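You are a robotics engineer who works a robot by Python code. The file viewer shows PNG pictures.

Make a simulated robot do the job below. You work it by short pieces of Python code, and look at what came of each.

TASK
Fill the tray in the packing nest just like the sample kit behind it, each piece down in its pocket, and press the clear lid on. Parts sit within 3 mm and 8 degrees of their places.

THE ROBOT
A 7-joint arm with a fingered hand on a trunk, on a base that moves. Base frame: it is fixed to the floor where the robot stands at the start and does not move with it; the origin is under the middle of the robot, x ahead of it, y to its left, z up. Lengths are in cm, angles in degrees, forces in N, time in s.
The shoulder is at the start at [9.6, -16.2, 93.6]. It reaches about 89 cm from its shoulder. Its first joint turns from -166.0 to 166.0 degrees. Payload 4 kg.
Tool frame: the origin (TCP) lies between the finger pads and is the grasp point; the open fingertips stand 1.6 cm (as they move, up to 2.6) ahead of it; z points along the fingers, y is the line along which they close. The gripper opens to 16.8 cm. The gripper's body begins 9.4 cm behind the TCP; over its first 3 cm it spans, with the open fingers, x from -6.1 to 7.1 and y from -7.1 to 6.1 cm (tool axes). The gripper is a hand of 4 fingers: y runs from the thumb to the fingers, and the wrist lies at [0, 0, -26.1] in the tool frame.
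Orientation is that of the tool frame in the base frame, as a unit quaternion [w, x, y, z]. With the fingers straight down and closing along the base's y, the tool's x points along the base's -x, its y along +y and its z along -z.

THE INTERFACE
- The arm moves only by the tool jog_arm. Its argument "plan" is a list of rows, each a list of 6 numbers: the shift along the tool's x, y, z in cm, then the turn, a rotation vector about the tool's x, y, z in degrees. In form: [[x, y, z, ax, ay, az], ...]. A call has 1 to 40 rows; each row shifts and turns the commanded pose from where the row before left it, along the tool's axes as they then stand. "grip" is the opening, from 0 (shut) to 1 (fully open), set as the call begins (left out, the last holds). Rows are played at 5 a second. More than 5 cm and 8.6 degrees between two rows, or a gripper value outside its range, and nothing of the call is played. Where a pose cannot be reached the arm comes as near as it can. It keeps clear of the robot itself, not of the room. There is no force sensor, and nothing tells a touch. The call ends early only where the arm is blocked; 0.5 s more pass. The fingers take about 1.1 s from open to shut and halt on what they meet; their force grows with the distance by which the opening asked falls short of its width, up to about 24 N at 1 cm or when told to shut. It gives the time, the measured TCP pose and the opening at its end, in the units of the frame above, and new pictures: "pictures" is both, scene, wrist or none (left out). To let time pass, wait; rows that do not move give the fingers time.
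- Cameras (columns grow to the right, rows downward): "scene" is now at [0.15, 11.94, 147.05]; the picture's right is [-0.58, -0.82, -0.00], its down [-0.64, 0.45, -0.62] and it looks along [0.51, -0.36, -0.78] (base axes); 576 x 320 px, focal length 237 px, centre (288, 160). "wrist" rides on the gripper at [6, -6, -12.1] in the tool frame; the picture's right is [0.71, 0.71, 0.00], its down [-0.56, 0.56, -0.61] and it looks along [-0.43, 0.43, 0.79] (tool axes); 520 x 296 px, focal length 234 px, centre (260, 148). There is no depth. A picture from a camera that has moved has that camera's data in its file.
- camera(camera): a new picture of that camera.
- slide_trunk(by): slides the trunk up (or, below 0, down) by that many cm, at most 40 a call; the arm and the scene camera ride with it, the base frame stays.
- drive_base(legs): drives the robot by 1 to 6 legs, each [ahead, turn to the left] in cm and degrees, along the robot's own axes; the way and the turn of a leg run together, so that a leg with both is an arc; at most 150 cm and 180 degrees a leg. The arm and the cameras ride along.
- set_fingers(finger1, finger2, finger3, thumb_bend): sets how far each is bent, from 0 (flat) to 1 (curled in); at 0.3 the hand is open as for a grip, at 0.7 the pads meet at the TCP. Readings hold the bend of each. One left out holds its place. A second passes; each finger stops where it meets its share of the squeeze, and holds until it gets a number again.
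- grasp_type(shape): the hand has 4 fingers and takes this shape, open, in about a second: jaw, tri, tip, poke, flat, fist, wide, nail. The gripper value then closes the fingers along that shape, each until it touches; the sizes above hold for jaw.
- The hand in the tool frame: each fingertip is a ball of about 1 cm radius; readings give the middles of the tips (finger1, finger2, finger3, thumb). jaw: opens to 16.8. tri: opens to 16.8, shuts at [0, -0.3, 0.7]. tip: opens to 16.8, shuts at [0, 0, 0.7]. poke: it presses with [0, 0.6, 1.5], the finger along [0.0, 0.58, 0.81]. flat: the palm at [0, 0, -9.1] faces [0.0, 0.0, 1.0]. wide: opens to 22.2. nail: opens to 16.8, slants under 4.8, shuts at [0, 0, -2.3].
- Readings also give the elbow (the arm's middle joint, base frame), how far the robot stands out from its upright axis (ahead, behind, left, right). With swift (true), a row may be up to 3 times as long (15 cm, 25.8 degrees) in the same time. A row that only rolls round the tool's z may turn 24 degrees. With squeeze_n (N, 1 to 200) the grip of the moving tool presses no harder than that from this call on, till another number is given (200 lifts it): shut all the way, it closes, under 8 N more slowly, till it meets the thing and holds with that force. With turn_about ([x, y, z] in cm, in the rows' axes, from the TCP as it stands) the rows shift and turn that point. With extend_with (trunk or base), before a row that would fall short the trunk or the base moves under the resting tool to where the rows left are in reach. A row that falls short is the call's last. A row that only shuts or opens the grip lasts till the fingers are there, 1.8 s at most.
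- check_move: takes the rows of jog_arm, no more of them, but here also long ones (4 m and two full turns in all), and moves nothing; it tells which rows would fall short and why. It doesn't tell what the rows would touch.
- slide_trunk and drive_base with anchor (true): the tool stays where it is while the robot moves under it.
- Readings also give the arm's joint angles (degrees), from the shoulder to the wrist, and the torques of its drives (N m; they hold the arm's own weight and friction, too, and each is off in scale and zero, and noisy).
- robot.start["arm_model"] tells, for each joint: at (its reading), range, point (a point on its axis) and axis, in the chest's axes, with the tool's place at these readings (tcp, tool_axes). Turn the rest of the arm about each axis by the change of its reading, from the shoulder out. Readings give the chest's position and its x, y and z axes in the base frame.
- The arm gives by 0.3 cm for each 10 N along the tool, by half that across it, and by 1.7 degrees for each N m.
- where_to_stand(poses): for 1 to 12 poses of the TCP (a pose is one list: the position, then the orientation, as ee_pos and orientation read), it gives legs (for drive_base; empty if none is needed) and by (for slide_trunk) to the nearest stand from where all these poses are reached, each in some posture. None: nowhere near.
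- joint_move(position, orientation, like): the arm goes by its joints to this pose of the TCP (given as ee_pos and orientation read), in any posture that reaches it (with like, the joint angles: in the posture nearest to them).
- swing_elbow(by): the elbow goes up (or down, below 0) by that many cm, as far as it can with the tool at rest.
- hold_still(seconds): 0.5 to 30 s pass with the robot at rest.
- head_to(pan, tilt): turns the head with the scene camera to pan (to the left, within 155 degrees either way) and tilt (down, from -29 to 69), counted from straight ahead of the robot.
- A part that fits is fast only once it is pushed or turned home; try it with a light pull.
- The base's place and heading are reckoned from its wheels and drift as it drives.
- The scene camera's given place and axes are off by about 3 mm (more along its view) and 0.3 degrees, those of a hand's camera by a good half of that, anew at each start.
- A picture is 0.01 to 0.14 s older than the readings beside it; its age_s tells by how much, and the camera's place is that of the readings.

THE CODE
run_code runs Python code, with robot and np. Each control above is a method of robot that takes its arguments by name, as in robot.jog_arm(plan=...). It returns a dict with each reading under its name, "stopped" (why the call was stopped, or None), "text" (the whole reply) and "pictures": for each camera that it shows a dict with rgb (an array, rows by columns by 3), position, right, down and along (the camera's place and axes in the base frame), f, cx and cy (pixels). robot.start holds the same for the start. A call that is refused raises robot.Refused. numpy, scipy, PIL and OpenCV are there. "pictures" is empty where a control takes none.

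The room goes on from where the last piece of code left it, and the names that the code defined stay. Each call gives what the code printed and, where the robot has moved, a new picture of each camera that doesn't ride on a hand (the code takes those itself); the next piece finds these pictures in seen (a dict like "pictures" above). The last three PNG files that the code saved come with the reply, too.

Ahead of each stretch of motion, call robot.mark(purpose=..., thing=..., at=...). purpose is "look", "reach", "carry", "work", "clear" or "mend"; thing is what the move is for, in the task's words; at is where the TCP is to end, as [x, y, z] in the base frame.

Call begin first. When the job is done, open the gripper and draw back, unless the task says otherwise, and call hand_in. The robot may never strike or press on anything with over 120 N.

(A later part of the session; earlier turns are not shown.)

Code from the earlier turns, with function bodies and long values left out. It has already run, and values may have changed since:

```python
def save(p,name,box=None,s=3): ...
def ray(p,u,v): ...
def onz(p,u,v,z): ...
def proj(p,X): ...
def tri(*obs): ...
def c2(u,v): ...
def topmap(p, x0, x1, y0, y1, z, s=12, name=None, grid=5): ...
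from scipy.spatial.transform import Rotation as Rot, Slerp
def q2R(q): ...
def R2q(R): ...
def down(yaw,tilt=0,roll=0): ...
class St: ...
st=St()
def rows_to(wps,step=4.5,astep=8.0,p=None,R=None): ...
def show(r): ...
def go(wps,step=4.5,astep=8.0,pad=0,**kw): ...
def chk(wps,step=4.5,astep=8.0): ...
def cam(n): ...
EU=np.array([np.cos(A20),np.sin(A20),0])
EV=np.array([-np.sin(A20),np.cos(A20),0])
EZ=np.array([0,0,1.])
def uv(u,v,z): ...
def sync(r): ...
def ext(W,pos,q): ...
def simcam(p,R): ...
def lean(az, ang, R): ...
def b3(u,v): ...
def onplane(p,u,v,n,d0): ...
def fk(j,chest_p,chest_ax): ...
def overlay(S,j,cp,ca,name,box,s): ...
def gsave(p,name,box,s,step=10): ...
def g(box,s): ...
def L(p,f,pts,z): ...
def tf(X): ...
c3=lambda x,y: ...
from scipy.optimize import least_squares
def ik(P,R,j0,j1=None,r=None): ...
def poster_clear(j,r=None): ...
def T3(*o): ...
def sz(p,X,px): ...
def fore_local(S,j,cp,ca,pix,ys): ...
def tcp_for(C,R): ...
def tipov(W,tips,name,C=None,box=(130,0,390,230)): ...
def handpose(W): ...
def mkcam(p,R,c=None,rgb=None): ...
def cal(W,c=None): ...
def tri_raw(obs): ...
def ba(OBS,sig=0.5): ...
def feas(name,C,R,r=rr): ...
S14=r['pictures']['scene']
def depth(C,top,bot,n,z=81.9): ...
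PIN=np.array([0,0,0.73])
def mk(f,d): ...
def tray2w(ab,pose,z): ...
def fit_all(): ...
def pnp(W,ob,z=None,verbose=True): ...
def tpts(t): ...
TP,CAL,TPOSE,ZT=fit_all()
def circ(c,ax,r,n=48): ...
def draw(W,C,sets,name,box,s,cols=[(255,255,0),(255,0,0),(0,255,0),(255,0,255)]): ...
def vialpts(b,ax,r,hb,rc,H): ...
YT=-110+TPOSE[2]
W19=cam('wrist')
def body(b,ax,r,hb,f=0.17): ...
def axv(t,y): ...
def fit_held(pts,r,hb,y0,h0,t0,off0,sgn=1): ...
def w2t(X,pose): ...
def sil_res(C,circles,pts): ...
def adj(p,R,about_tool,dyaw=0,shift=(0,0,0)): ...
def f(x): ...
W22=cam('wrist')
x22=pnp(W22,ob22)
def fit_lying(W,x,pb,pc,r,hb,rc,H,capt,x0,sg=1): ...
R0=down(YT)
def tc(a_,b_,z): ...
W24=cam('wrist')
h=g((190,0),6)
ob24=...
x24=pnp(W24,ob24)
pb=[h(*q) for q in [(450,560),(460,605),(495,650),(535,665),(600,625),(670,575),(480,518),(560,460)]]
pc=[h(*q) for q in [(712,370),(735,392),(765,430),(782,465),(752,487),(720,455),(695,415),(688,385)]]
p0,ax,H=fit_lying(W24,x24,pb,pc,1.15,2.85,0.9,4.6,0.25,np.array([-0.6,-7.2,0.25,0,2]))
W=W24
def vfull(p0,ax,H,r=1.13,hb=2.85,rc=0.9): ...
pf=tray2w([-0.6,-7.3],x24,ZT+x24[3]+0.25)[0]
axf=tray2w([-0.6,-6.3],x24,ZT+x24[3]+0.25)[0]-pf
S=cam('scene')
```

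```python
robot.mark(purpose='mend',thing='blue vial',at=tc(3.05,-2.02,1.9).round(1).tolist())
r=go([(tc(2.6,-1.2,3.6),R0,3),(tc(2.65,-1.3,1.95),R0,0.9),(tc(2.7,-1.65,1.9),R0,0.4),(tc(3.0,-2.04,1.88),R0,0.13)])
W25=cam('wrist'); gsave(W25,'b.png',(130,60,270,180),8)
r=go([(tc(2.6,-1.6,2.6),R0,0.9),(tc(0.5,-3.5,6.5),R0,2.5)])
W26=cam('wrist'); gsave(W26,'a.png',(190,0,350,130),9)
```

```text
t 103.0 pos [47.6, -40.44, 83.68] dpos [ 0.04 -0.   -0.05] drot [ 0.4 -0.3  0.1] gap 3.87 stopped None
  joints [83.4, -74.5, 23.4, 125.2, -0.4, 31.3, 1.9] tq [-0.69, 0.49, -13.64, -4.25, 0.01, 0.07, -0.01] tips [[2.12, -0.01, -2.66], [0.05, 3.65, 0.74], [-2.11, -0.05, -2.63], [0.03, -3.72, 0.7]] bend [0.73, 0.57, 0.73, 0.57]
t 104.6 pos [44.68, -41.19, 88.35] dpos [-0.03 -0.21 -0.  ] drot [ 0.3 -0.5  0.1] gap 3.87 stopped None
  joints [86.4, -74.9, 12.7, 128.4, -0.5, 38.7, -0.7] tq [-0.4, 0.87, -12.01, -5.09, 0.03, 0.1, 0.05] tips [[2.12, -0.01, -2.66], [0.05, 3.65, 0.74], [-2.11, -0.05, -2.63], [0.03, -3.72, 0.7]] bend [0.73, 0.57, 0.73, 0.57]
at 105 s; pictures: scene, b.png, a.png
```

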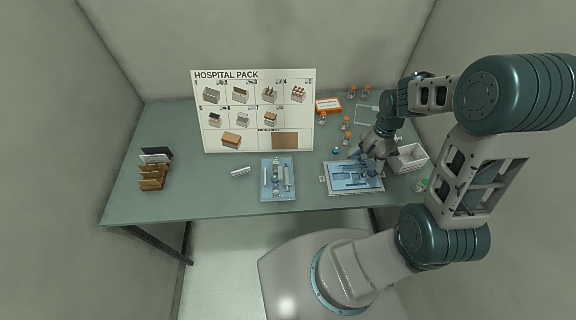

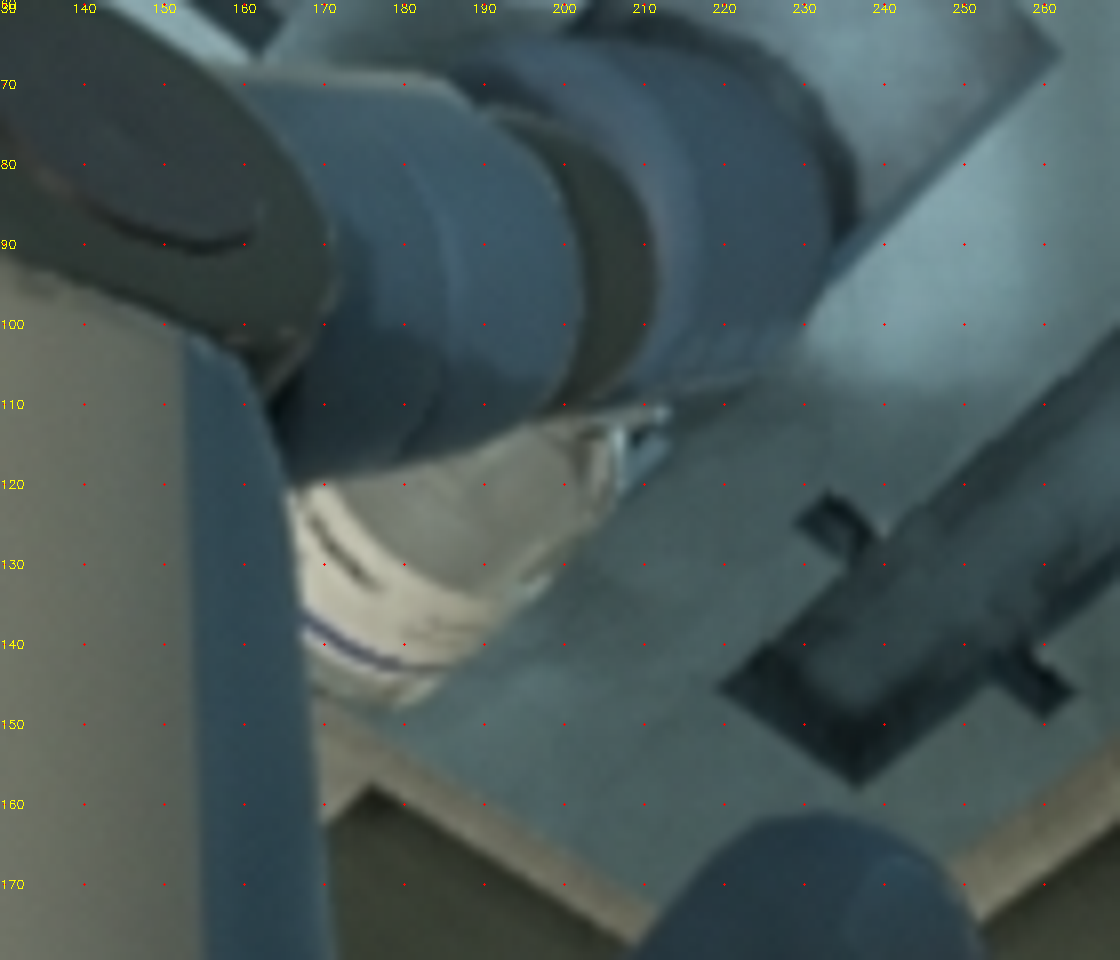

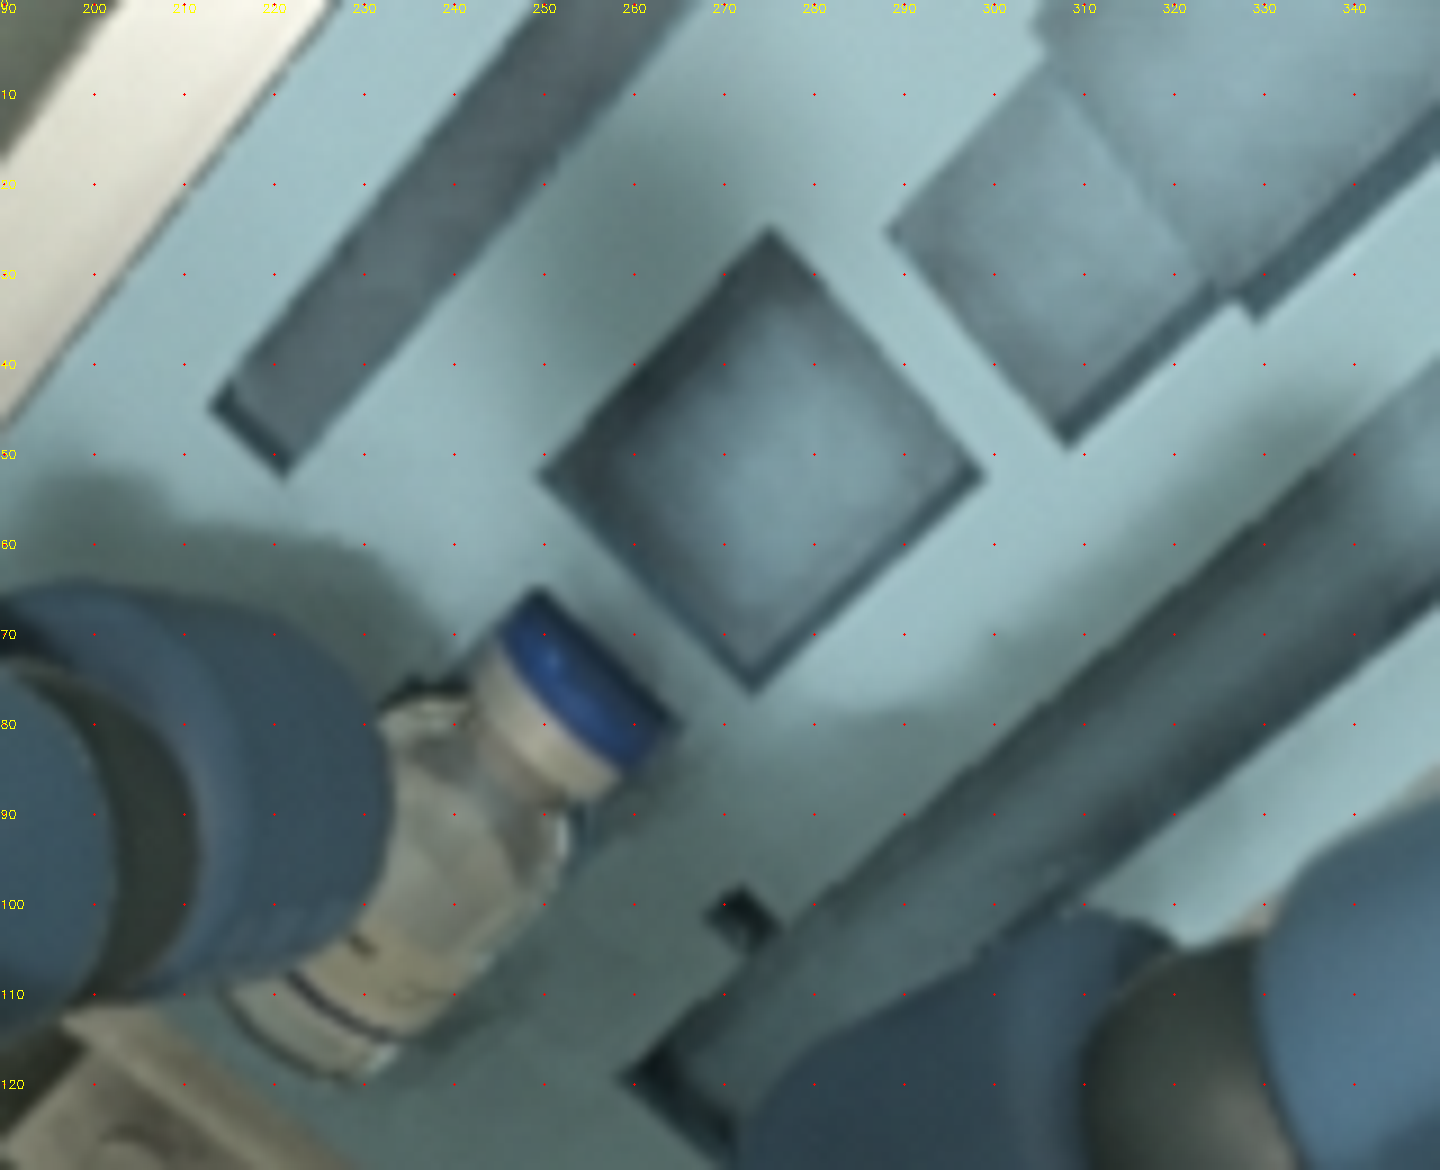

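```python
h=g((190,0),9)
ob26=mk(h,dict(lfRN=(205,407),lfRF=(283,483),adRN=(533,478),adLN=(770,222),adLF=(990,477),adRF=(751,698),gnN=(882,233),gnF=(1069,453),gsF=(1256,327),bnN=(540,585),bnF=(686,722),flRN=(701,917),flLN=(742,884),syRN=(617,1077)))
x26=pnp(W26,ob26)
pf=tray2w([-0.6,-7.35],x26,ZT+x26[3]+0.25)[0]
draw(W26,cal(W26),[vfull(pf,axf,4.55)],'a.png',(205,55,280,125),15)
print(tf(onz(S14,424.2,182,86.0)),tf(onz(S14,417,189.5,80.2)),tf(onz(cal(W19),361/3-.5,405/3-.5,86)))
print([tf(onz(cal(W24),*c3(*q),80.17)) for q in [(520,0),(385,160),(137,420),(225,485)]])
print([tf(onz(cal(W24),*c3(*q),80.17)) for q in [(629,409),(515,540),(772,505)]])
Cv=uv(48.6,-42.0,83.4)
for az in (-20,-28,-35):
    Rk=lean(az,58,down(az))
    T=[(uv(50,-33,93),lean(az,15,down(-80))),(tcp_for(Cv+[0,0,7]-EU*3,Rk),Rk),(tcp_for(Cv,Rk),Rk)]
    chk(T)
```

```text
pose [ 55.17 -19.64   0.61  -0.06] {}
[ 48.65 -41.72  86.  ] [ 48.81 -42.02  80.2 ] [ 47.99 -39.39  86.  ]
[array([ 43.94, -28.62,  80.17]), array([ 44.24, -34.86,  80.17]), array([ 44.3 , -50.34,  80.17]), array([ 47.9 , -50.87,  80.17])]
[array([ 54.89, -35.36,  80.17]), array([ 56.9 , -44.04,  80.17]), array([ 61.88, -34.02,  80.17])]
17 would fall short: row 10, 11, 12, 13, 14, 15 (row 10: the arm would meet the robot's body; short by 0.4 cm and 3.0 degrees; another posture of the arm reaches the last pose; with extend_with the robot looks for a place from which the rows are in reach)
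fingertips at the last pose, as now bent (base frame): [[27.5, -54.7, 83.3], [32.4, -52.5, 83.3], [29.6, -55.4, 86.8], [29.9, -59.5, 83.3]]
16 would fall short: row 10, 11, 12, 13, 14 (row 10: the arm would meet the robot's body; short by 1.0 cm and 7.0 degrees; another posture of the arm reaches the last pose; with extend_with the robot looks for a place from which the rows are in reach)
fingertips at the last pose, as now bent (base frame): [[27.7, -54.2, 83.3], [32.9, -52.7, 83.3], [29.6, -55.2, 86.8], [29.4, -59.3, 83.3]]
15 would fall short: row 9, 10, 11, 12, 13, 14, 15 (row 9: the arm would meet the robot's body; short by 0.3 cm and 2.0 degrees; another posture of the arm reaches the last pose; with extend_with the robot looks for a place from which the rows are in reach)
fingertips at the last pose, as now bent (base frame): [[27.9, -53.7, 83.3], [33.3, -53.0, 83.3], [29.7, -55.0, 86.8], [29.0, -59.0, 83.3]]
at 105 s; pictures: scene, a.png
```

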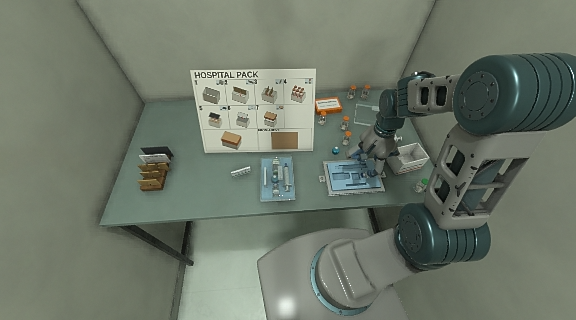

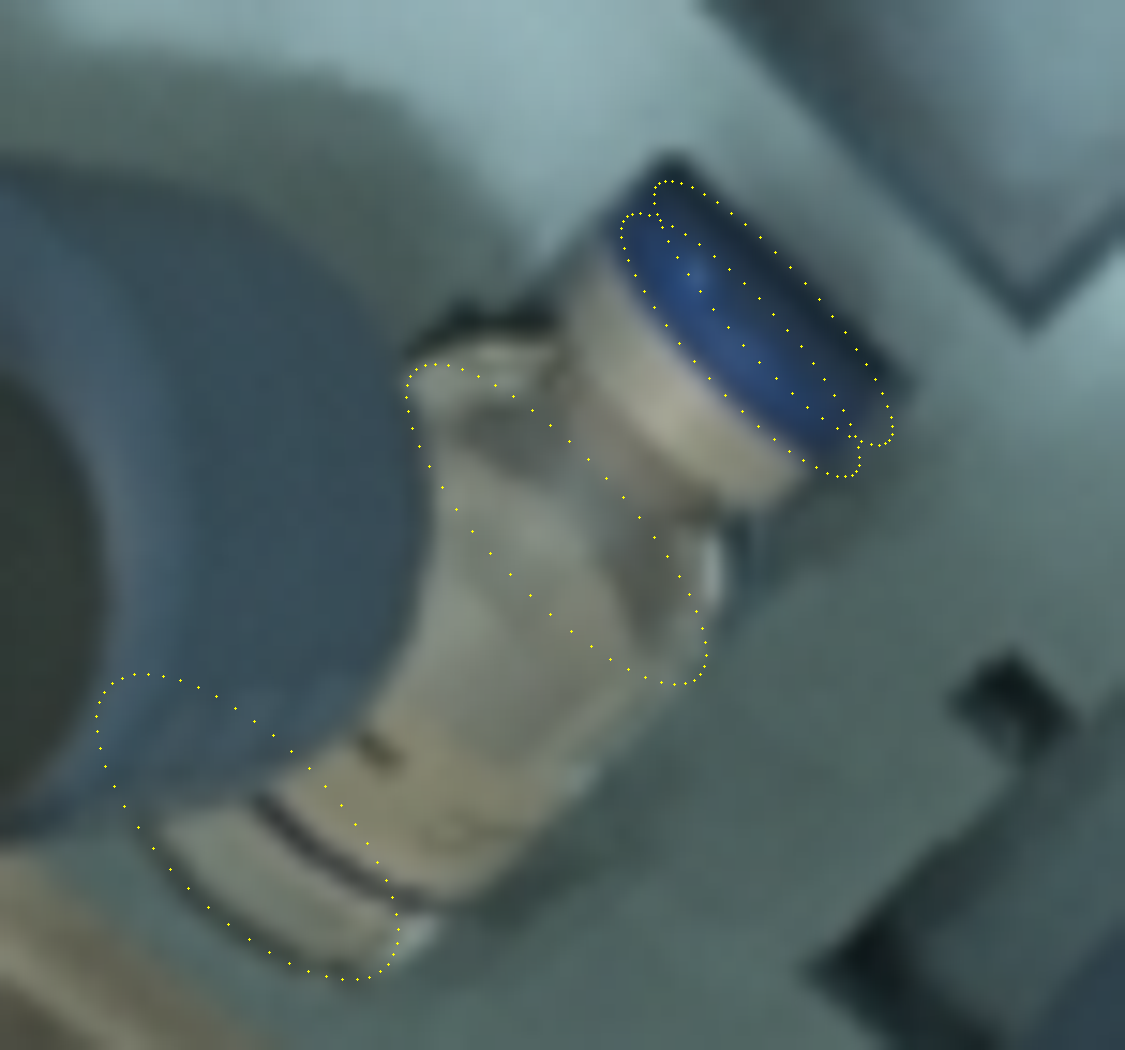

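```python
def fing(r_,z_):
    # knuckle from the two-link finger model
    B=np.array([4.5,-9.6]); L1,L2=6.02,5.95; t=np.array([r_,z_]); d=t-B; D=np.linalg.norm(d); x=(L1**2-L2**2+D**2)/(2*D); hh=np.sqrt(max(L1**2-x*x,0)); e=d/D
    return B,B+x*e+hh*np.array([e[1],-e[0]]),t
print(fing(2.12,-2.65),fing(9.35,.68),fing(5.08,.67),fing(2.99,.62))
def hand_spheres(r2=2.5,rt=2.5,tuck=True):
    S=[]
    for dirv,(r_,z_) in zip(([1,0],[0,1],[-1,0],[0,-1]),((2.12,-2.65),(r2,.72),(2.12,-2.65),(rt,.72))):
        B,K,T_=fing(r_,z_)
        for a_,b_ in ((B,K),(K,T_)):
            for t in np.linspace(0,1,9): q=a_+(b_-a_)*t; S.append([dirv[0]*q[0],dirv[1]*q[0],q[1],1.17])
        S+= [[dirv[0]*3.6,dirv[1]*3.6,-11.5,2.3]]
    S+=[[0,0,-13,4.6],[0,0,-17,3.4],[0,0,-21,3.8],[0,0,-26.1,5.2],[6.2,-6.2,-12.6,1.7],[6,-6,-14.5,1.0],[4.5,-4.5,-13.5,1.2]]
    return np.array(S)
def boxd(P,c_,half,yaw=0):
    d=P-c_; ca_,sa_=np.cos(np.radians(yaw)),np.sin(np.radians(yaw)); u=d@EU; v=d@EV; q=np.abs(np.c_[ca_*u+sa_*v,-sa_*u+ca_*v,d[:,2]])-half
    return np.linalg.norm(np.maximum(q,0),axis=1)+np.minimum(q.max(1),0)
ENV={'table':(uv(72.6,6.5,77.2),[28.6,58,3],0.5),'nest':(uv(55.3,-19.7,80.7),[6.7,9.6,.9],.5),'tray':(uv(55.3,-19.7,81),[5.6,8.45,.85],.5),'carton':(uv(59.5,-39.8,84),[3.6,5.3,3.8],11.5),'wall':(uv(50,-62.2,100),[100,10,100],.5)}
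def clear(p,R,S,env=None):
    P=p+R.apply(S[:,:3]); return {k:round(float((boxd(P,c_,np.array(h_),y_)-S[:,3]).min()),1) for k,(c_,h_,y_) in (env or ENV).items()}
Cv=uv(48.6,-41.8,83.4); HS=hand_spheres(3.3,3.3)
for az in (-15,-25,-40,-55,-65,-75,-85,-95):
    th=max(t for t in range(30,70) if clear(tcp_for(Cv,lean(az,t,down(az))),lean(az,t,down(az)),HS)['table']>=0.3)
    Rk=lean(az,th,down(az)); 
    rows,_,_=rows_to([(uv(49,-35,91),lean(az,th/3,down((az-110)/2))),(tcp_for(Cv+[0,0,4],Rk)-Rk.apply([0,0,3]),Rk),(tcp_for(Cv,Rk),Rk)])
    print(az,th,clear(tcp_for(Cv,Rk),Rk,HS),robot.check_move(plan=rows)['text'].split('\n')[0][:150])
```

```text
(array([ 4.5, -9.6]), array([ 7.76176678, -4.5402295 ]), array([ 2.12, -2.65])) (array([ 4.5, -9.6]), array([ 8.63749854, -5.2271856 ]), array([9.35, 0.68])) (array([ 4.5, -9.6]), array([ 7.84805895, -4.59691083]), array([5.08, 0.67])) (array([ 4.5, -9.6]), array([ 6.72946849, -4.00805309]), array([2.99, 0.62]))
-15 68 {'table': 0.3, 'nest': 7.3, 'tray': 8.6, 'carton': 5.9, 'wall': 1.4} would fall short: row 10, 11, 12, 13, 14, 15, 16 (row 10: the arm would meet the robot's body; short by 0.8 cm and 7.0 degrees; another posture of the
-25 68 {'table': 0.3, 'nest': 6.3, 'tray': 7.6, 'carton': 5.4, 'wall': 2.9} would fall short: row 9, 10, 11, 12, 13, 14 (row 9: the arm would meet the robot's body; short by 1.0 cm and 8.0 degrees; another posture of the arm r
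-40 65 {'table': 0.3, 'nest': 5.0, 'tray': 6.1, 'carton': 4.6, 'wall': 4.3} would fall short: row 9, 10, 11, 12, 13, 14, 15 (row 9: the arm would meet the robot's body; short by 0.8 cm and 6.0 degrees; another posture of the a
-55 59 {'table': 0.3, 'nest': 5.0, 'tray': 5.8, 'carton': 3.9, 'wall': 6.0} would fall short: row 9, 10, 11 (row 9: the arm would meet the robot's body; short by 1.1 cm and 8.0 degrees; another posture of the arm reaches the l
-65 54 {'table': 0.3, 'nest': 5.5, 'tray': 6.3, 'carton': 3.0, 'wall': 6.9} would fall short: row 9, 10 (row 9: the arm would meet the robot's body; short by 0.8 cm and 6.0 degrees; another posture of the arm reaches the last 
-75 47 {'table': 0.3, 'nest': 6.1, 'tray': 7.2, 'carton': 1.6, 'wall': 7.4} every row is in reach
-85 45 {'table': 0.3, 'nest': 4.5, 'tray': 6.1, 'carton': 0.4, 'wall': 7.6} every row is in reach
-95 45 {'table': 0.3, 'nest': 3.1, 'tray': 4.7, 'carton': -0.3, 'wall': 7.5} every row is in reach
at 105 s; pictures: scene
```

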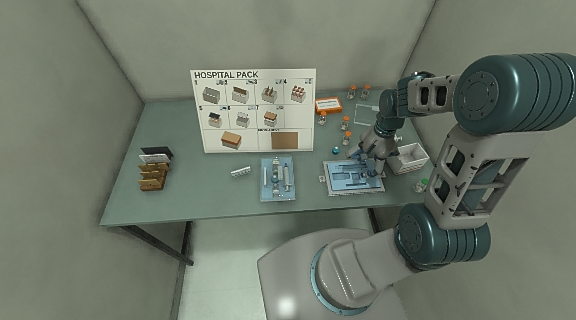

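```python
Cv=uv(48.6,-41.8,83.55)
Cp=tc(TP['ag'],TP['g2']-3.5,3.5); Rgp=lean(YT+180,24,down(YT))
for az in (-50,-55,-60,-65):
    th=max(t for t in range(30,70) if clear(tcp_for(Cv,lean(az,t,down(az))),lean(az,t,down(az)),HS)['table']>=0.4)
    Rk=lean(az,th,down(az))
    for t1 in (30,42,th):
        Rh=lean(az,t1,down(az))
        way=[(uv(50,-33,92),lean(az,t1/2,down((az-110)/2))),(tcp_for(Cv+[0,0,4.5],Rh),Rh),(tcp_for(Cv,Rk),Rk)]
        rows,p_,R_=rows_to(way); rows2,_,_=rows_to([(tcp_for(Cv+[0,0,3],Rh),Rh),(uv(50,-30,92),lean(az,5,down((az-110)/2))),(tcp_for(Cp,Rgp),Rgp)],p=p_,R=R_)
        print(az,th,t1,len(rows),len(rows2),robot.check_move(plan=rows+rows2)['text'].split('\n')[0][:130])
```

```text
-50 61 30 14 15 would fall short: row 12, 13, 14 (row 12: the arm would meet the robot's body; short by 0.5 cm and 3.0 degrees; another posture of
-50 61 42 13 15 would fall short: row 10, 11, 12, 13 (row 10: the arm would meet the robot's body; short by 0.4 cm and 2.0 degrees; another postur
-50 61 61 13 15 would fall short: row 9, 10, 11, 12, 13 (row 9: the arm would meet the robot's body; short by 1.5 cm and 7.0 degrees; another post
-55 59 30 12 14 would fall short: row 11, 12 (row 11: the arm would meet the robot's body; short by 1.1 cm and 7.0 degrees; another posture of the
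-55 59 42 13 14 would fall short: row 11, 12, 13 (row 11: the arm would meet the robot's body; short by 1.3 cm and 5.0 degrees; another posture of
-55 59 59 12 14 would fall short: row 8, 9, 10, 11, 12 (row 8: the arm would meet the robot's body; short by 0.4 cm and 2.0 degrees; another postu
-60 57 30 12 14 would fall short: row 11, 12 (row 11: the arm would meet the robot's body; short by 0.6 cm and 3.0 degrees; another posture of the
-60 57 42 12 13 would fall short: row 11, 12 (row 11: the arm would meet the robot's body; short by 1.2 cm and 4.0 degrees; another posture of the
-60 57 57 11 14 would fall short: row 9, 10 (row 9: the arm would meet the robot's body; short by 1.8 cm and 7.0 degrees; another posture of the a
-65 54 30 11 13 would fall short: row 11 (row 11: the arm would meet the robot's body; short by 0.7 cm and 4.0 degrees; another posture of the arm
-65 54 42 10 13 would fall short: row 10 (row 10: the arm would meet the robot's body; short by 2.0 cm and 5.0 degrees; another posture of the arm
-65 54 54 11 13 would fall short: row 10 (row 10: the arm would meet the robot's body; short by 1.8 cm and 7.0 degrees; another posture of the arm
at 105 s; pictures: scene
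```

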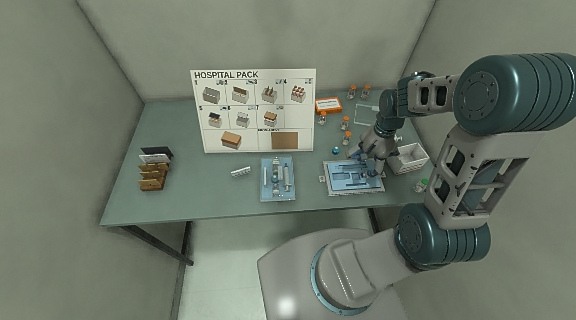

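```python
for az,th in ((-55,59),(-60,57),(-60,54),(-65,54),(-65,52),(-70,51),(-72,49)):
    Rk=lean(az,th,down(az))
    for t1,st_,as_ in ((38,1.0,3.0),(th-4,0.7,3.0)):
        Rh=lean(az,t1,down(az))
        rows,p_,R_=rows_to([(uv(50,-33,92),lean(az,t1/2,down((az-110)/2))),(tcp_for(Cv+[0,0,4.5],Rh),Rh)],astep=6)
        r1,p_,R_=rows_to([(tcp_for(Cv,Rk),Rk)],st_,as_,p_,R_)
        rows2,_,_=rows_to([(tcp_for(Cv+[0,0,3],Rh),Rh),(uv(50,-30,92),lean(az,5,down((az-110)/2))),(tcp_for(Cp,Rgp),Rgp)],p=p_,R=R_)
        print(az,th,t1,len(rows),len(r1),clear(tcp_for(Cv,Rk),Rk,HS)['table'],robot.check_move(plan=rows+r1+rows2)['text'].split('\n')[0][:130])
```

```text
-55 59 38 12 7 0.4 would fall short: row 15, 16, 17, 18, 19 (row 15: the arm would meet the robot's body; short by 0.7 cm and 3.0 degrees; another po
-55 59 55 14 7 0.4 would fall short: row 12, 13, 14, 15, 16, 17, 18, 19, 20, 21 (row 12: the arm would meet the robot's body; short by 1.4 cm and 6.0
-60 57 38 12 7 0.4 would fall short: row 16, 17, 18, 19 (row 16: the arm would meet the robot's body; short by 0.6 cm and 3.0 degrees; another postur
-60 57 53 13 7 0.4 would fall short: row 12, 13, 14, 15, 17 (row 12: the arm would meet the robot's body; short by 1.4 cm and 5.0 degrees; another po
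-60 54 38 12 6 0.7 would fall short: row 16, 17, 18 (row 16: the arm would meet the robot's body; short by 0.6 cm and 2.0 degrees; another posture of
-60 54 50 12 7 0.7 would fall short: row 12, 13, 14, 15, 16, 17 (row 12: the arm would meet the robot's body; short by 1.6 cm and 6.0 degrees; anothe
-65 54 38 10 6 0.4 would fall short: row 15, 16 (row 15: the arm would meet the robot's body; short by 0.8 cm and 3.0 degrees; another posture of the
-65 54 50 12 7 0.4 would fall short: row 12 (row 12: the arm would meet the robot's body; short by 0.3 cm and 1.0 degrees; another posture of the arm
-65 52 38 10 5 0.6 would fall short: row 15 (row 15: the arm would meet the robot's body; short by 0.7 cm and 2.0 degrees; another posture of the arm
-65 52 48 12 7 0.6 every row is in reach
-70 51 38 10 5 0.4 every row is in reach
-70 51 47 12 7 0.4 every row is in reach
-72 49 38 10 5 0.5 every row is in reach
-72 49 45 10 7 0.5 every row is in reach
at 105 s; pictures: scene
```

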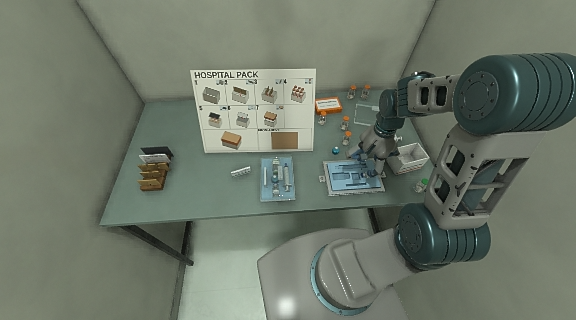

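```python
az=-70; Rk=lean(az,51,down(az)); Rh=lean(az,42,down(az))
robot.mark(purpose='reach',thing='green vial',at=tcp_for(Cv,Rk).round(1).tolist())
T=[(uv(51,-32,91.5),lean(az,18,down(-92))),(tcp_for(Cv+[0,0,4.6],Rh),Rh)]
chk(T,astep=6); print([clear(p_,R_,hand_spheres(3.7,3.7)) for p_,R_ in T])
r=go(T,astep=6)
W27=cam('wrist'); save(W27,'a.png',None,3); gsave(W27,'b.png',(230,30,330,140),11)
```

```text
11 every row is in reach
fingertips at the last pose, as now bent (base frame): [[29.9, -52.3, 89.1], [34.7, -54.6, 88.1], [31.0, -55.2, 91.9], [27.7, -57.1, 88.1]]
[{'table': 9.0, 'nest': 8.5, 'tray': 8.6, 'carton': 4.4, 'wall': 13.0}, {'table': 5.7, 'nest': 8.5, 'tray': 9.7, 'carton': 2.9, 'wall': 6.9}]
t 107.2 pos [30.91, -55.46, 88.5] dpos [-0.3  -0.02 -0.19] drot [ 0.2 -0.1 -0.1] gap 3.87 stopped None
  joints [134.3, -115.0, 22.9, 140.2, 27.5, -15.1, -48.3] tq [0.34, 1.07, -13.34, -3.08, 1.01, -0.62, -0.08] tips [[2.12, -0.01, -2.66], [0.05, 3.65, 0.74], [-2.11, -0.05, -2.63], [0.03, -3.72, 0.7]] bend [0.73, 0.57, 0.73, 0.57]
at 107 s; pictures: scene, a.png, b.png
```

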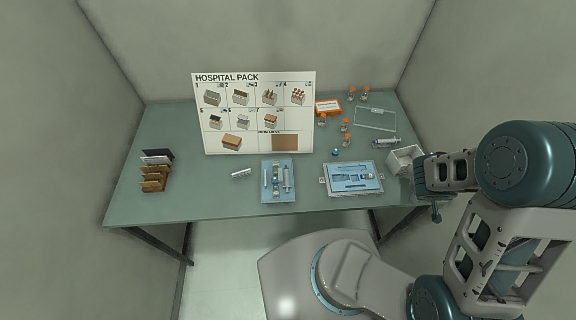

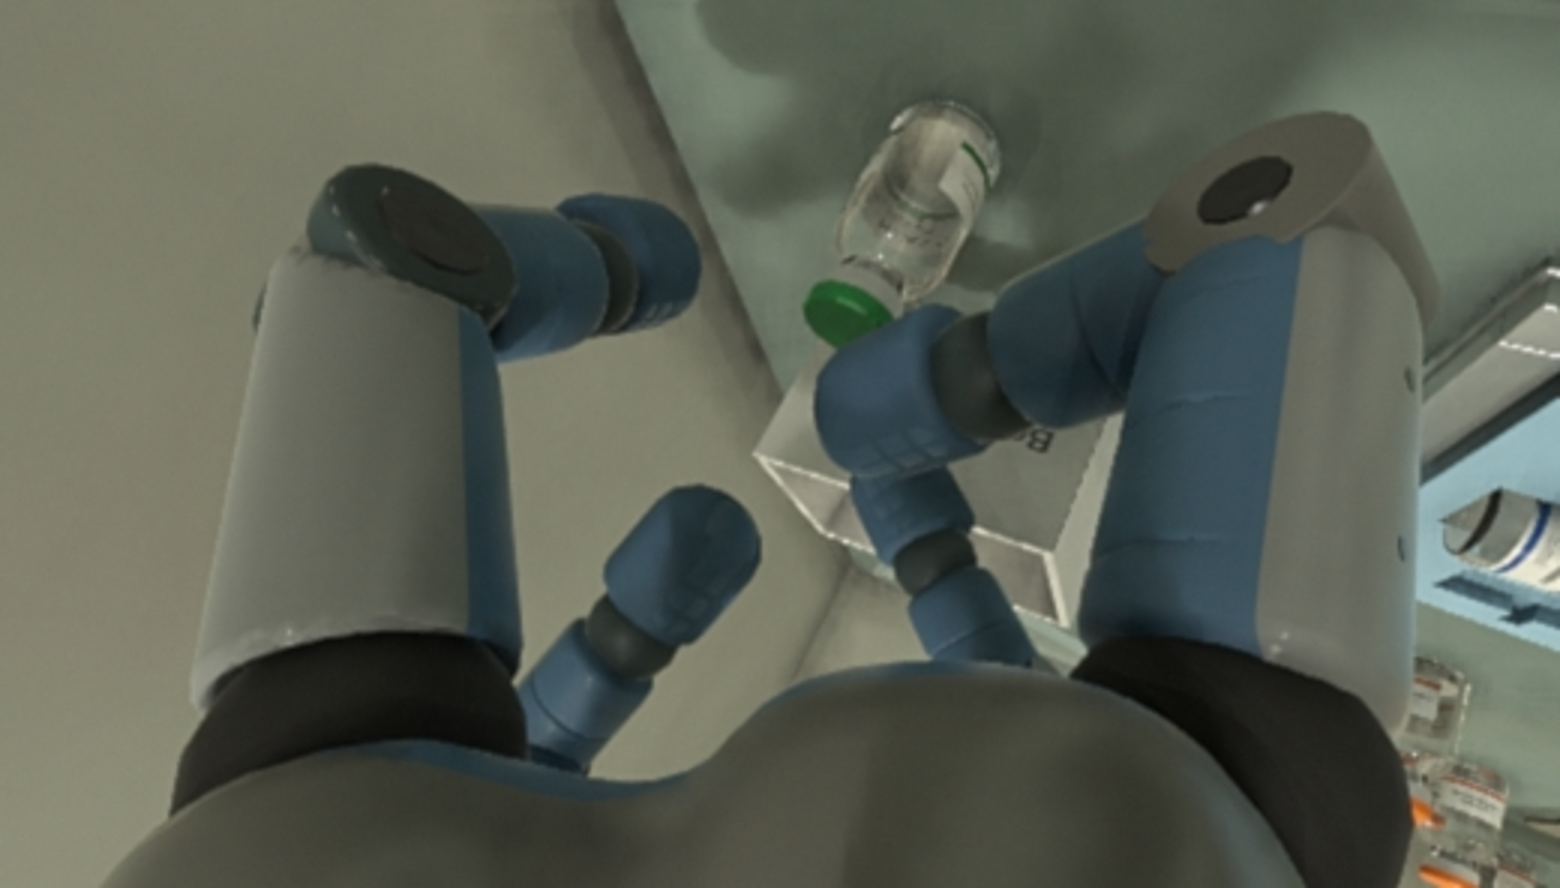

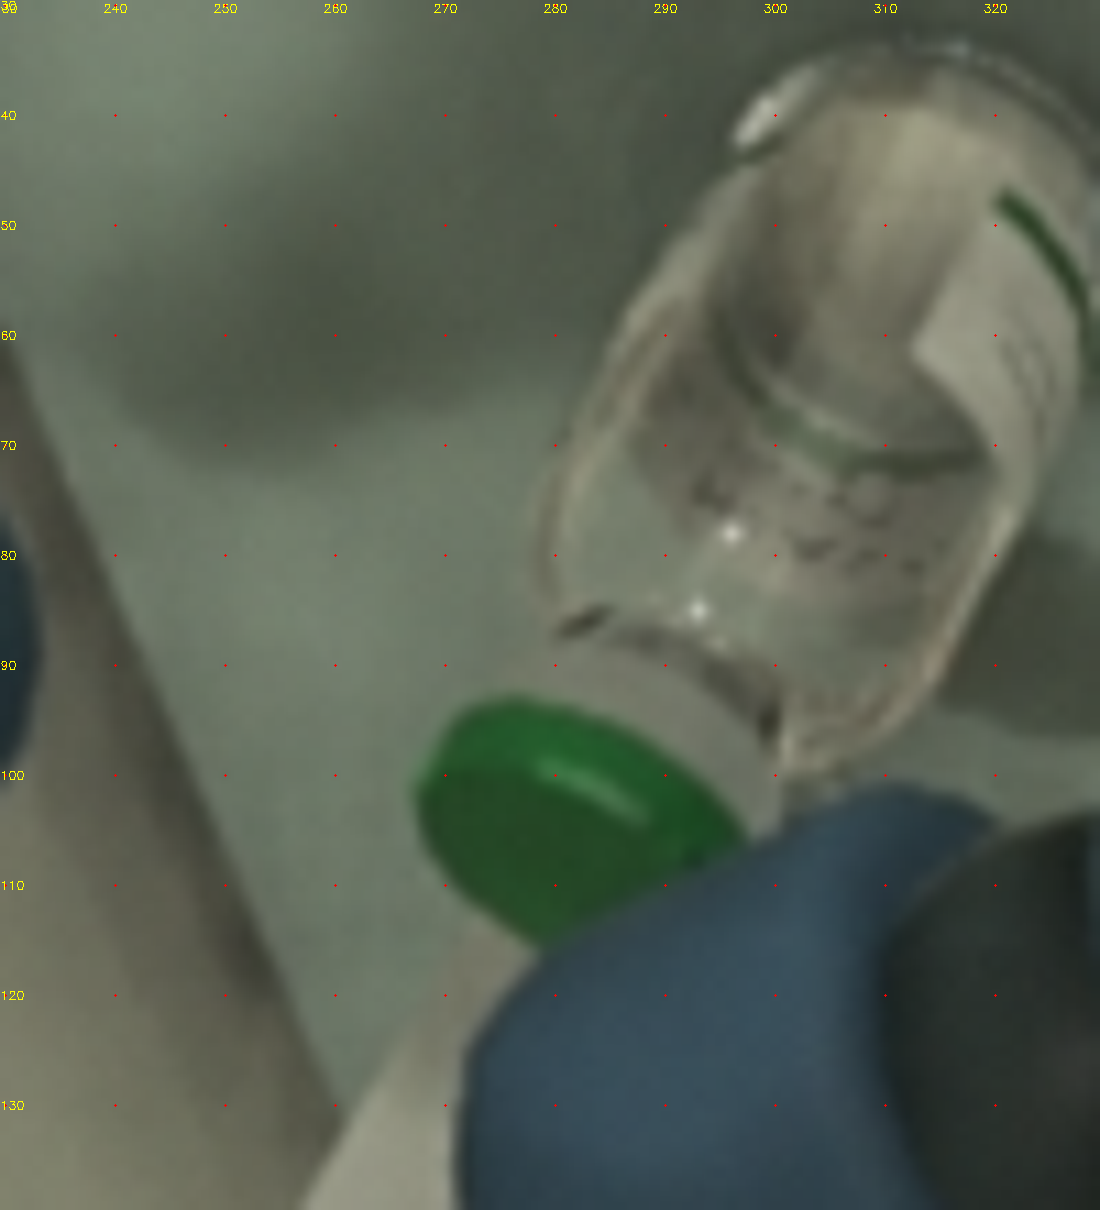

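```python
ZTAB=80.17
h=g((230,30),11)
pb=[h(*q) for q in [(735,135),(800,68),(900,35),(980,45),(1060,85),(690,235),(620,330),(555,460),(1030,500),(985,585),(945,665)]]+[c3(1002,160),c3(993,128)]
pc=[h(*q) for q in [(412,795),(430,745),(465,708),(520,695),(600,712),(690,770),(745,830),(430,860),(480,912),(540,950)]]
C=cal(W27)
def f(x):
    b_=uv(x[0],x[1],x[6]); return np.r_[sil_res(C,body(b_,EZ,x[2],3.9,.2),pb)/.4,sil_res(C,[(b_+x[3]*EZ,EZ,x[4]),(b_+(x[3]-x[5])*EZ,EZ,x[4])],pc)/.4,(x[6]-ZTAB)/.1,(x[5]-.3)/.1]
s=least_squares(f,[48.5,-41.8,1.43,5.85,1.1,.3,ZTAB]); print(s.x.round(2),(s.fun*.4).round(1)); GV=s.x
hp,hR=handpose(W27); print('hand meas',tf(hp),'cmd',tf(st.p))
draw(W27,C,[vfull(uv(GV[0],GV[1],GV[6]),EZ,GV[3],GV[2],3.9,GV[4])],'a.png',(255,25,345,125),11)
print([tf(onz(C,*c3(*q),ZTAB)) for q in [(615,0),(785,395)]])
```

```text
[ 48.37 -41.36   1.41   5.85   1.12   0.39  80.17] [ 0.8 -0.4 -0.3  0.   0.3 -0.4  0.5 -0.5 -0.  -0.   0.2 -0.2  0.1 -0.4
  0.2 -0.1  0.3  0.4 -0.2 -0.3  0.1  0.1  0.1  0.   0.4]
hand meas [ 48.12 -41.53  88.49] cmd [ 48.29 -41.43  88.69]
[array([ 45.9 , -50.81,  80.17]), array([ 67.24, -50.51,  80.17])]
at 107 s; pictures: a.png
```

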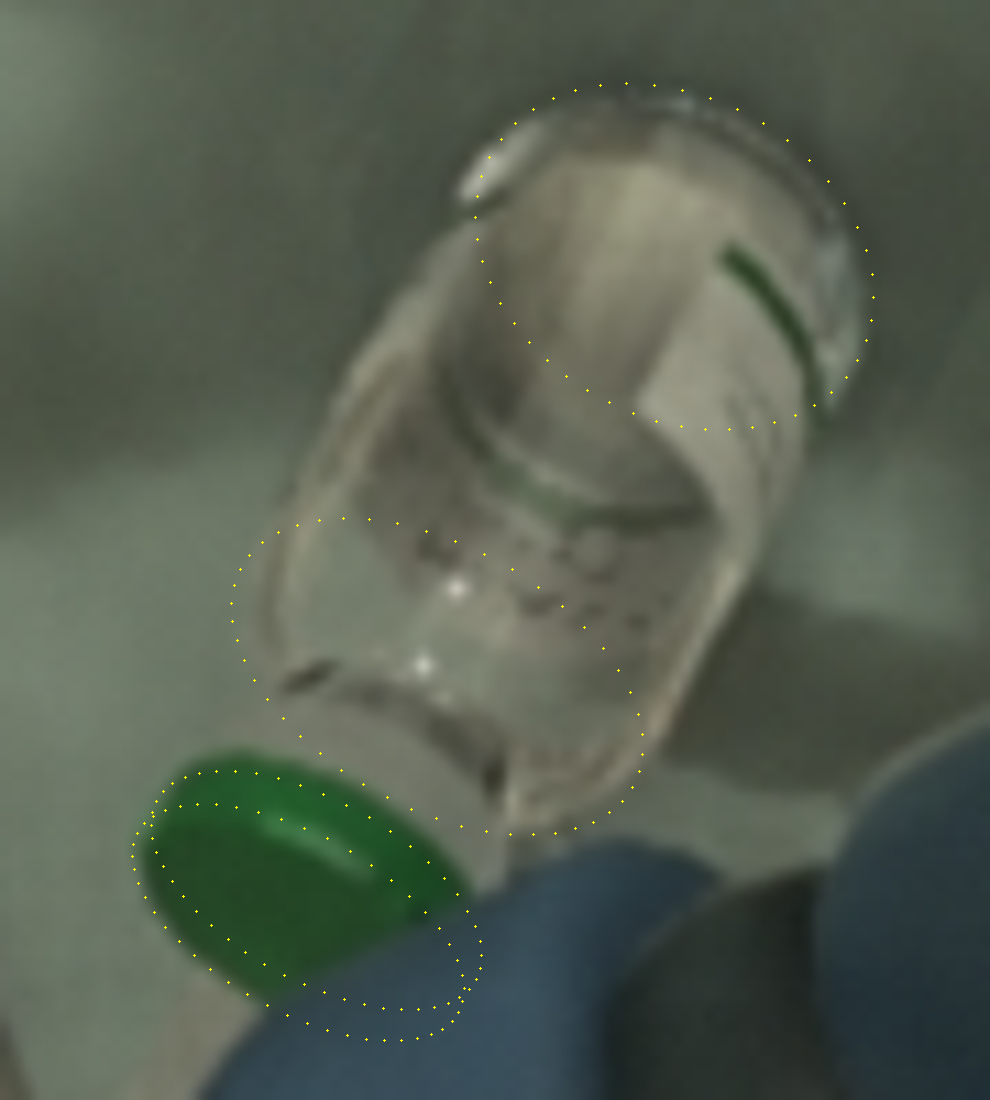

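```python
toH=Rot.from_euler('z',az+180,degrees=True).apply([1,0,0])
Cv=uv(48.54,-41.26,83.55)+0.35*toH
T=[(tcp_for(Cv+[0,0,1.5],lean(az,48,down(az))),lean(az,48,down(az)),1.1),(tcp_for(Cv,Rk),Rk,0.6)]
chk(T,astep=3)
r=go(T,astep=3)
W28=cam('wrist'); hp,hR=handpose(W28); print('pinch',tf(hp+hR.apply(PIN)),clear(hp,hR,hand_spheres(3.7,3.7)))
draw(W28,cal(W28),[vfull(uv(GV[0],GV[1],GV[6]),EZ,GV[3],GV[2],3.65,GV[4])],'a.png',(205,55,325,180),10)
```

```text
6 every row is in reach
fingertips at the last pose, as now bent (base frame): [[29.9, -51.3, 83.9], [34.7, -53.7, 83.5], [30.8, -53.8, 87.2], [27.7, -56.2, 83.5]]
t 108.0 pos [30.99, -55.37, 88.1] dpos [-0.2  -0.86  4.09] drot [ 8.3  2.7 -0. ] gap 3.87 stopped stopped in row 2: the arm was blocked (arm near the robot's body); the commanded pose is now the measured one
  joints [133.8, -115.2, 23.9, 140.7, 28.3, -16.6, -46.8] tq [-0.44, 0.18, -12.64, -3.4, 1.04, -0.52, -0.03] tips [[2.12, -0.01, -2.66], [0.05, 3.65, 0.74], [-2.11, -0.05, -2.63], [0.03, -3.72, 0.7]] bend [0.73, 0.57, 0.73, 0.57]
clock: 108.0
ee_pos: [30.99, -55.37, 88.1]
orientation: [0.297, 0.536, 0.763, -0.205]
finger_gap: 3.87
shape: fingers
bend: [0.73, 0.57, 0.73, 0.57]
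fingertips: [[2.12, -0.01, -2.66], [0.05, 3.65, 0.74], [-2.11, -0.05, -2.63], [0.03, -3.72, 0.7]]
joint angles: [133.8, -115.2, 23.9, 140.7, 28.3, -16.6, -46.8]
joint torques: [-0.44, 0.18, -12.64, -3.4, 1.04, -0.52, -0.03]
elbow: [16.99, -30.94, 133.1]
joints allow a turn about the tool's z of: [0.0, -130.0]
trunk travel left (down, up): [-59.1, -0.1]
robot x, y, heading: [11.44, -13.3, -9.0]
stands out: [31.7, 26.4, 26.7, 42.4]
chest position: [11.89, -13.32, 110.7]
chest axes: [[0.9884, -0.1517, -0.0002], [0.1517, 0.9884, -0.0002], [0.0002, 0.0002, 1.0]]
head pan, tilt: [-15.0, 55.9]
stopped in row 2: the arm was blocked (arm near the robot's body); the commanded pose is now the measured one
pinch [ 48.37 -41.85  87.6 ] {'table': 5.2, 'nest': 8.3, 'tray': 9.6, 'carton': 2.9, 'wall': 6.8}
at 108 s; pictures: scene, a.png
```

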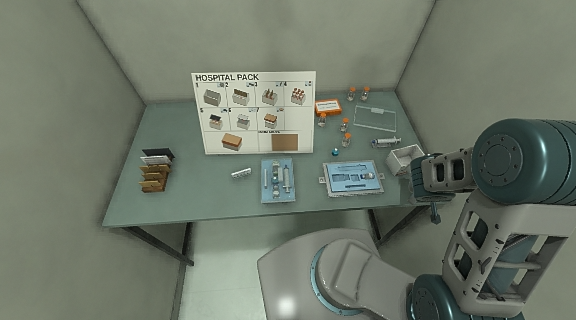

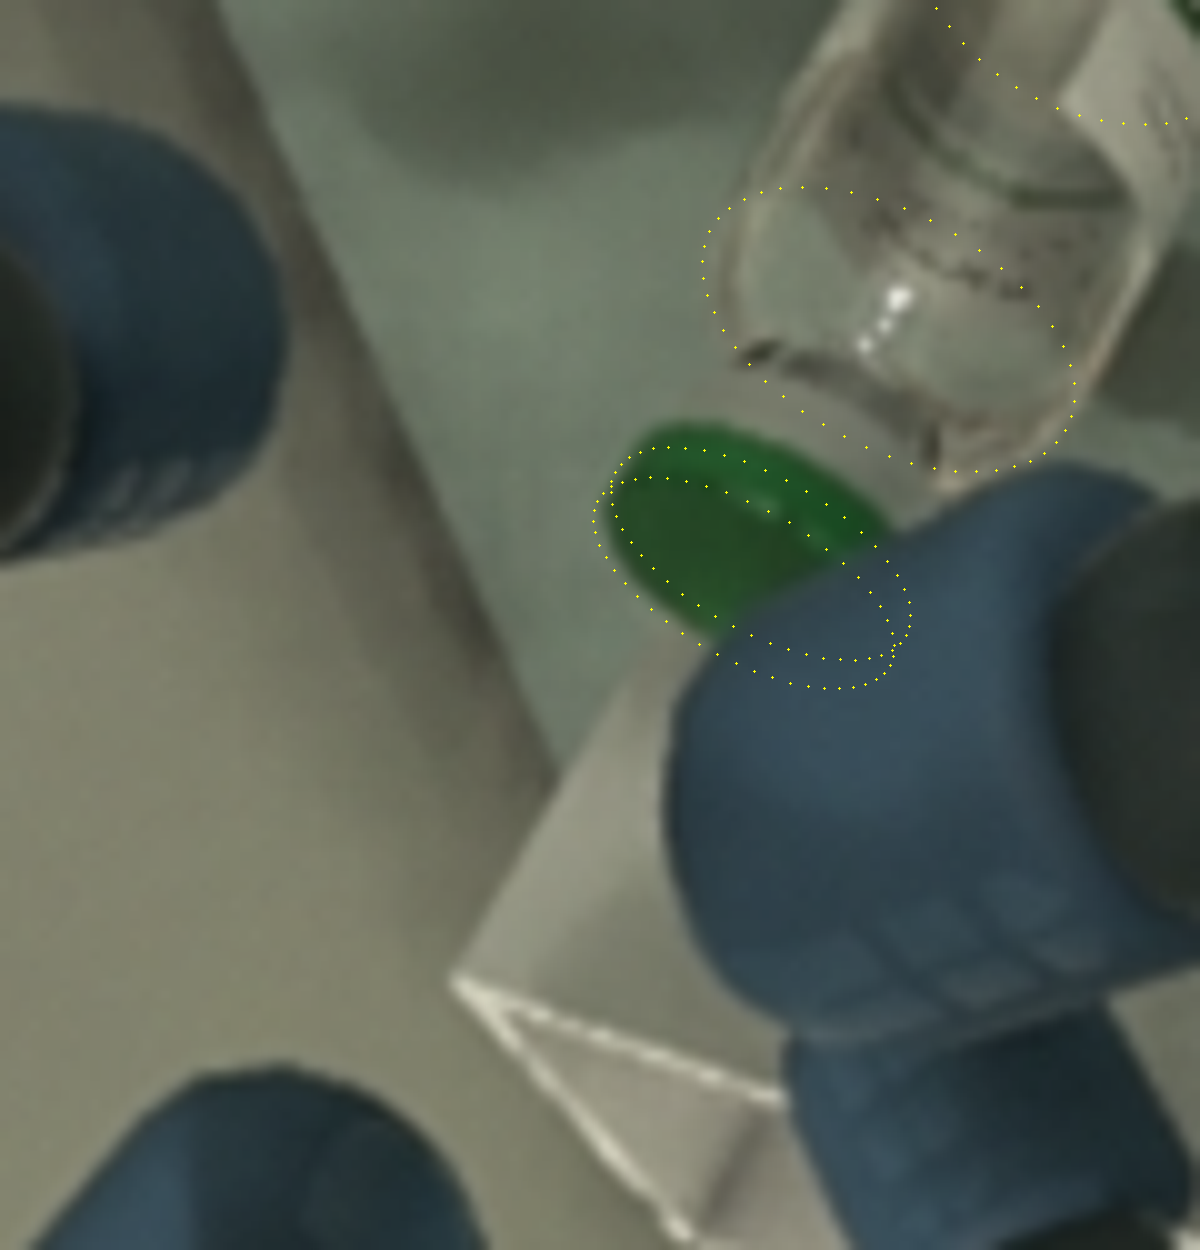

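```python
pts,_,_=fk(r['joint angles'],np.array(r['chest position']),r['chest axes']); print(np.array([tf(p_) for p_ in pts]))
robot.mark(purpose='mend',thing='green vial (give the arm room)',at=r['ee_pos'])
r=robot.drive_base(legs=[[-6,0]],anchor=True); sync(r); show(r); print(r['text'])
W29=cam('wrist'); hp,hR=handpose(W29); st.p=(st.p+hp)/2; print(tf(hp))
draw(W29,cal(W29),[vfull(uv(GV[0],GV[1],GV[6]),EZ,GV[3],GV[2],3.65,GV[4])],'a.png',(255,25,345,125),11)
```

```text
[[ 21.61  -7.28  94.73]
 [ 12.69 -21.27 102.73]
 [ 12.69 -21.27 110.71]
 [ 26.5  -23.04 133.22]
 [ 35.5  -24.2  113.79]
 [ 36.78 -27.95 107.44]
 [ 39.84 -31.55 102.27]
 [ 48.19 -41.37  88.2 ]]
t 109.7 pos [30.83, -55.36, 88.37] dpos [0. 0. 0.] drot [0. 0. 0.] gap 3.87 stopped None
  joints [126.0, -113.6, 27.6, 132.7, 30.9, -9.8, -43.8] tq [-0.29, 0.03, -14.19, -3.59, 1.12, -0.64, -0.05] tips [[2.12, -0.01, -2.66], [0.05, 3.65, 0.74], [-2.11, -0.05, -2.63], [0.03, -3.72, 0.7]] bend [0.73, 0.57, 0.73, 0.57]
clock: 109.7
ee_pos: [30.83, -55.36, 88.37]
orientation: [0.297, 0.535, 0.764, -0.205]
finger_gap: 3.87
shape: fingers
bend: [0.73, 0.57, 0.73, 0.57]
fingertips: [[2.12, -0.01, -2.66], [0.05, 3.65, 0.74], [-2.11, -0.05, -2.63], [0.03, -3.72, 0.7]]
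joint angles: [126.0, -113.6, 27.6, 132.7, 30.9, -9.8, -43.8]
joint torques: [-0.29, 0.03, -14.19, -3.59, 1.12, -0.64, -0.05]
elbow: [14.46, -30.74, 132.54]
trunk travel left (down, up): [-59.1, -0.1]
robot x, y, heading: [5.64, -12.38, -8.3]
stands out: [37.5, 25.5, 26.7, 42.4]
chest position: [5.78, -12.42, 110.72]
chest axes: [[0.9888, -0.1495, 0.0008], [0.1495, 0.9888, 0.0001], [-0.0008, 0.0, 1.0]]
head pan, tilt: [-15.0, 55.9]
[ 47.9  -41.43  88.28]
at 110 s; pictures: scene, a.png
```

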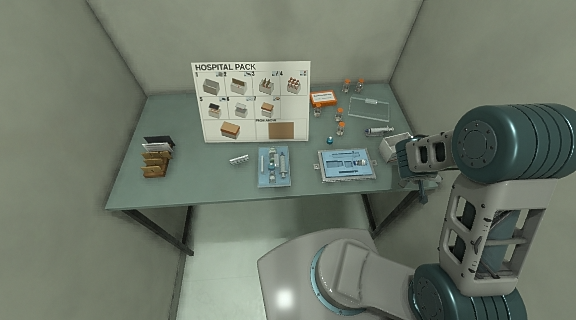

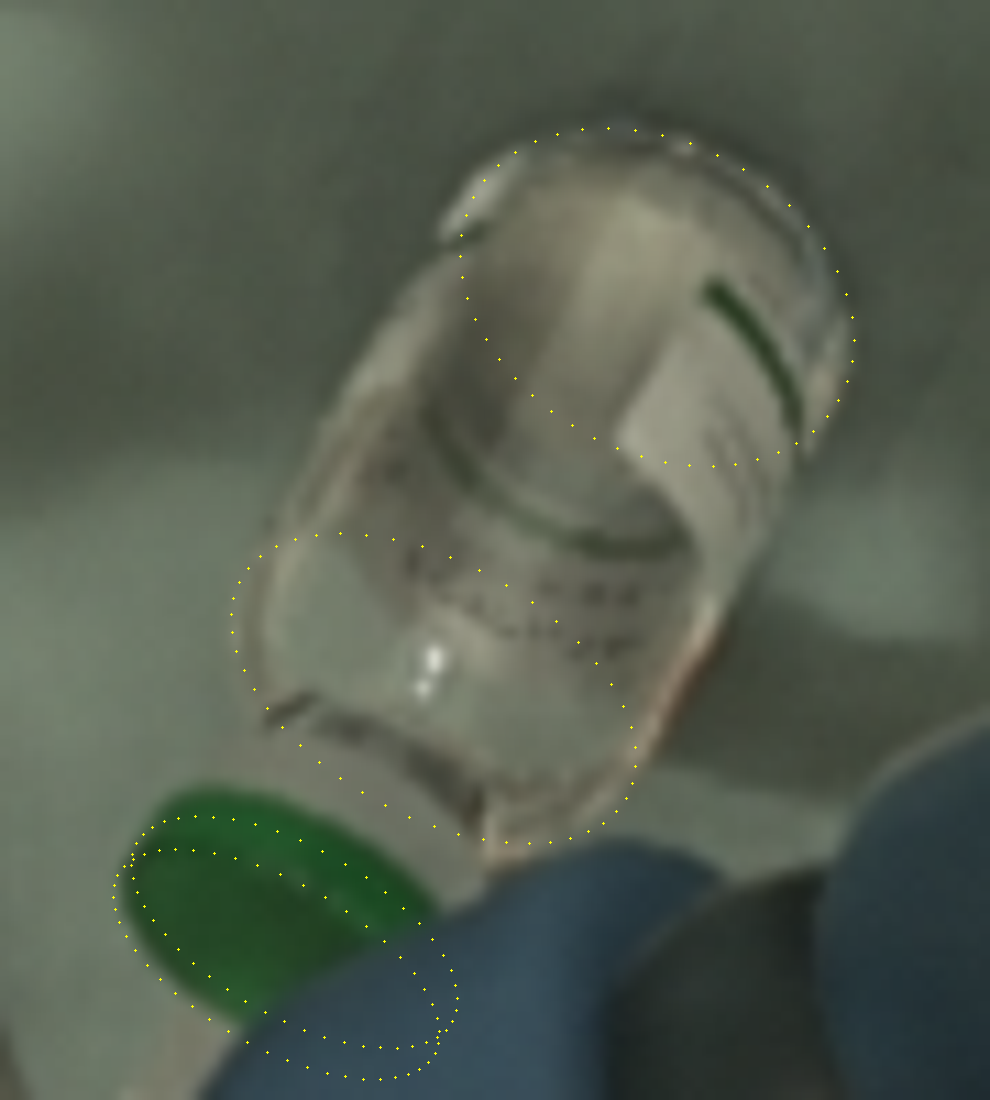

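```python
import inspect
print(GV, YT, PIN)
S=cam('scene'); W=cam('wrist')
save(S,'s.png') if False else None
```

```text
[ 48.37284868 -41.35560911   1.41109394   5.84692157   1.11684566
   0.39238416  80.17276771] -109.52428123164904 [0.   0.   0.73]
at 110 s; pictures: none, as the robot has not moved
```

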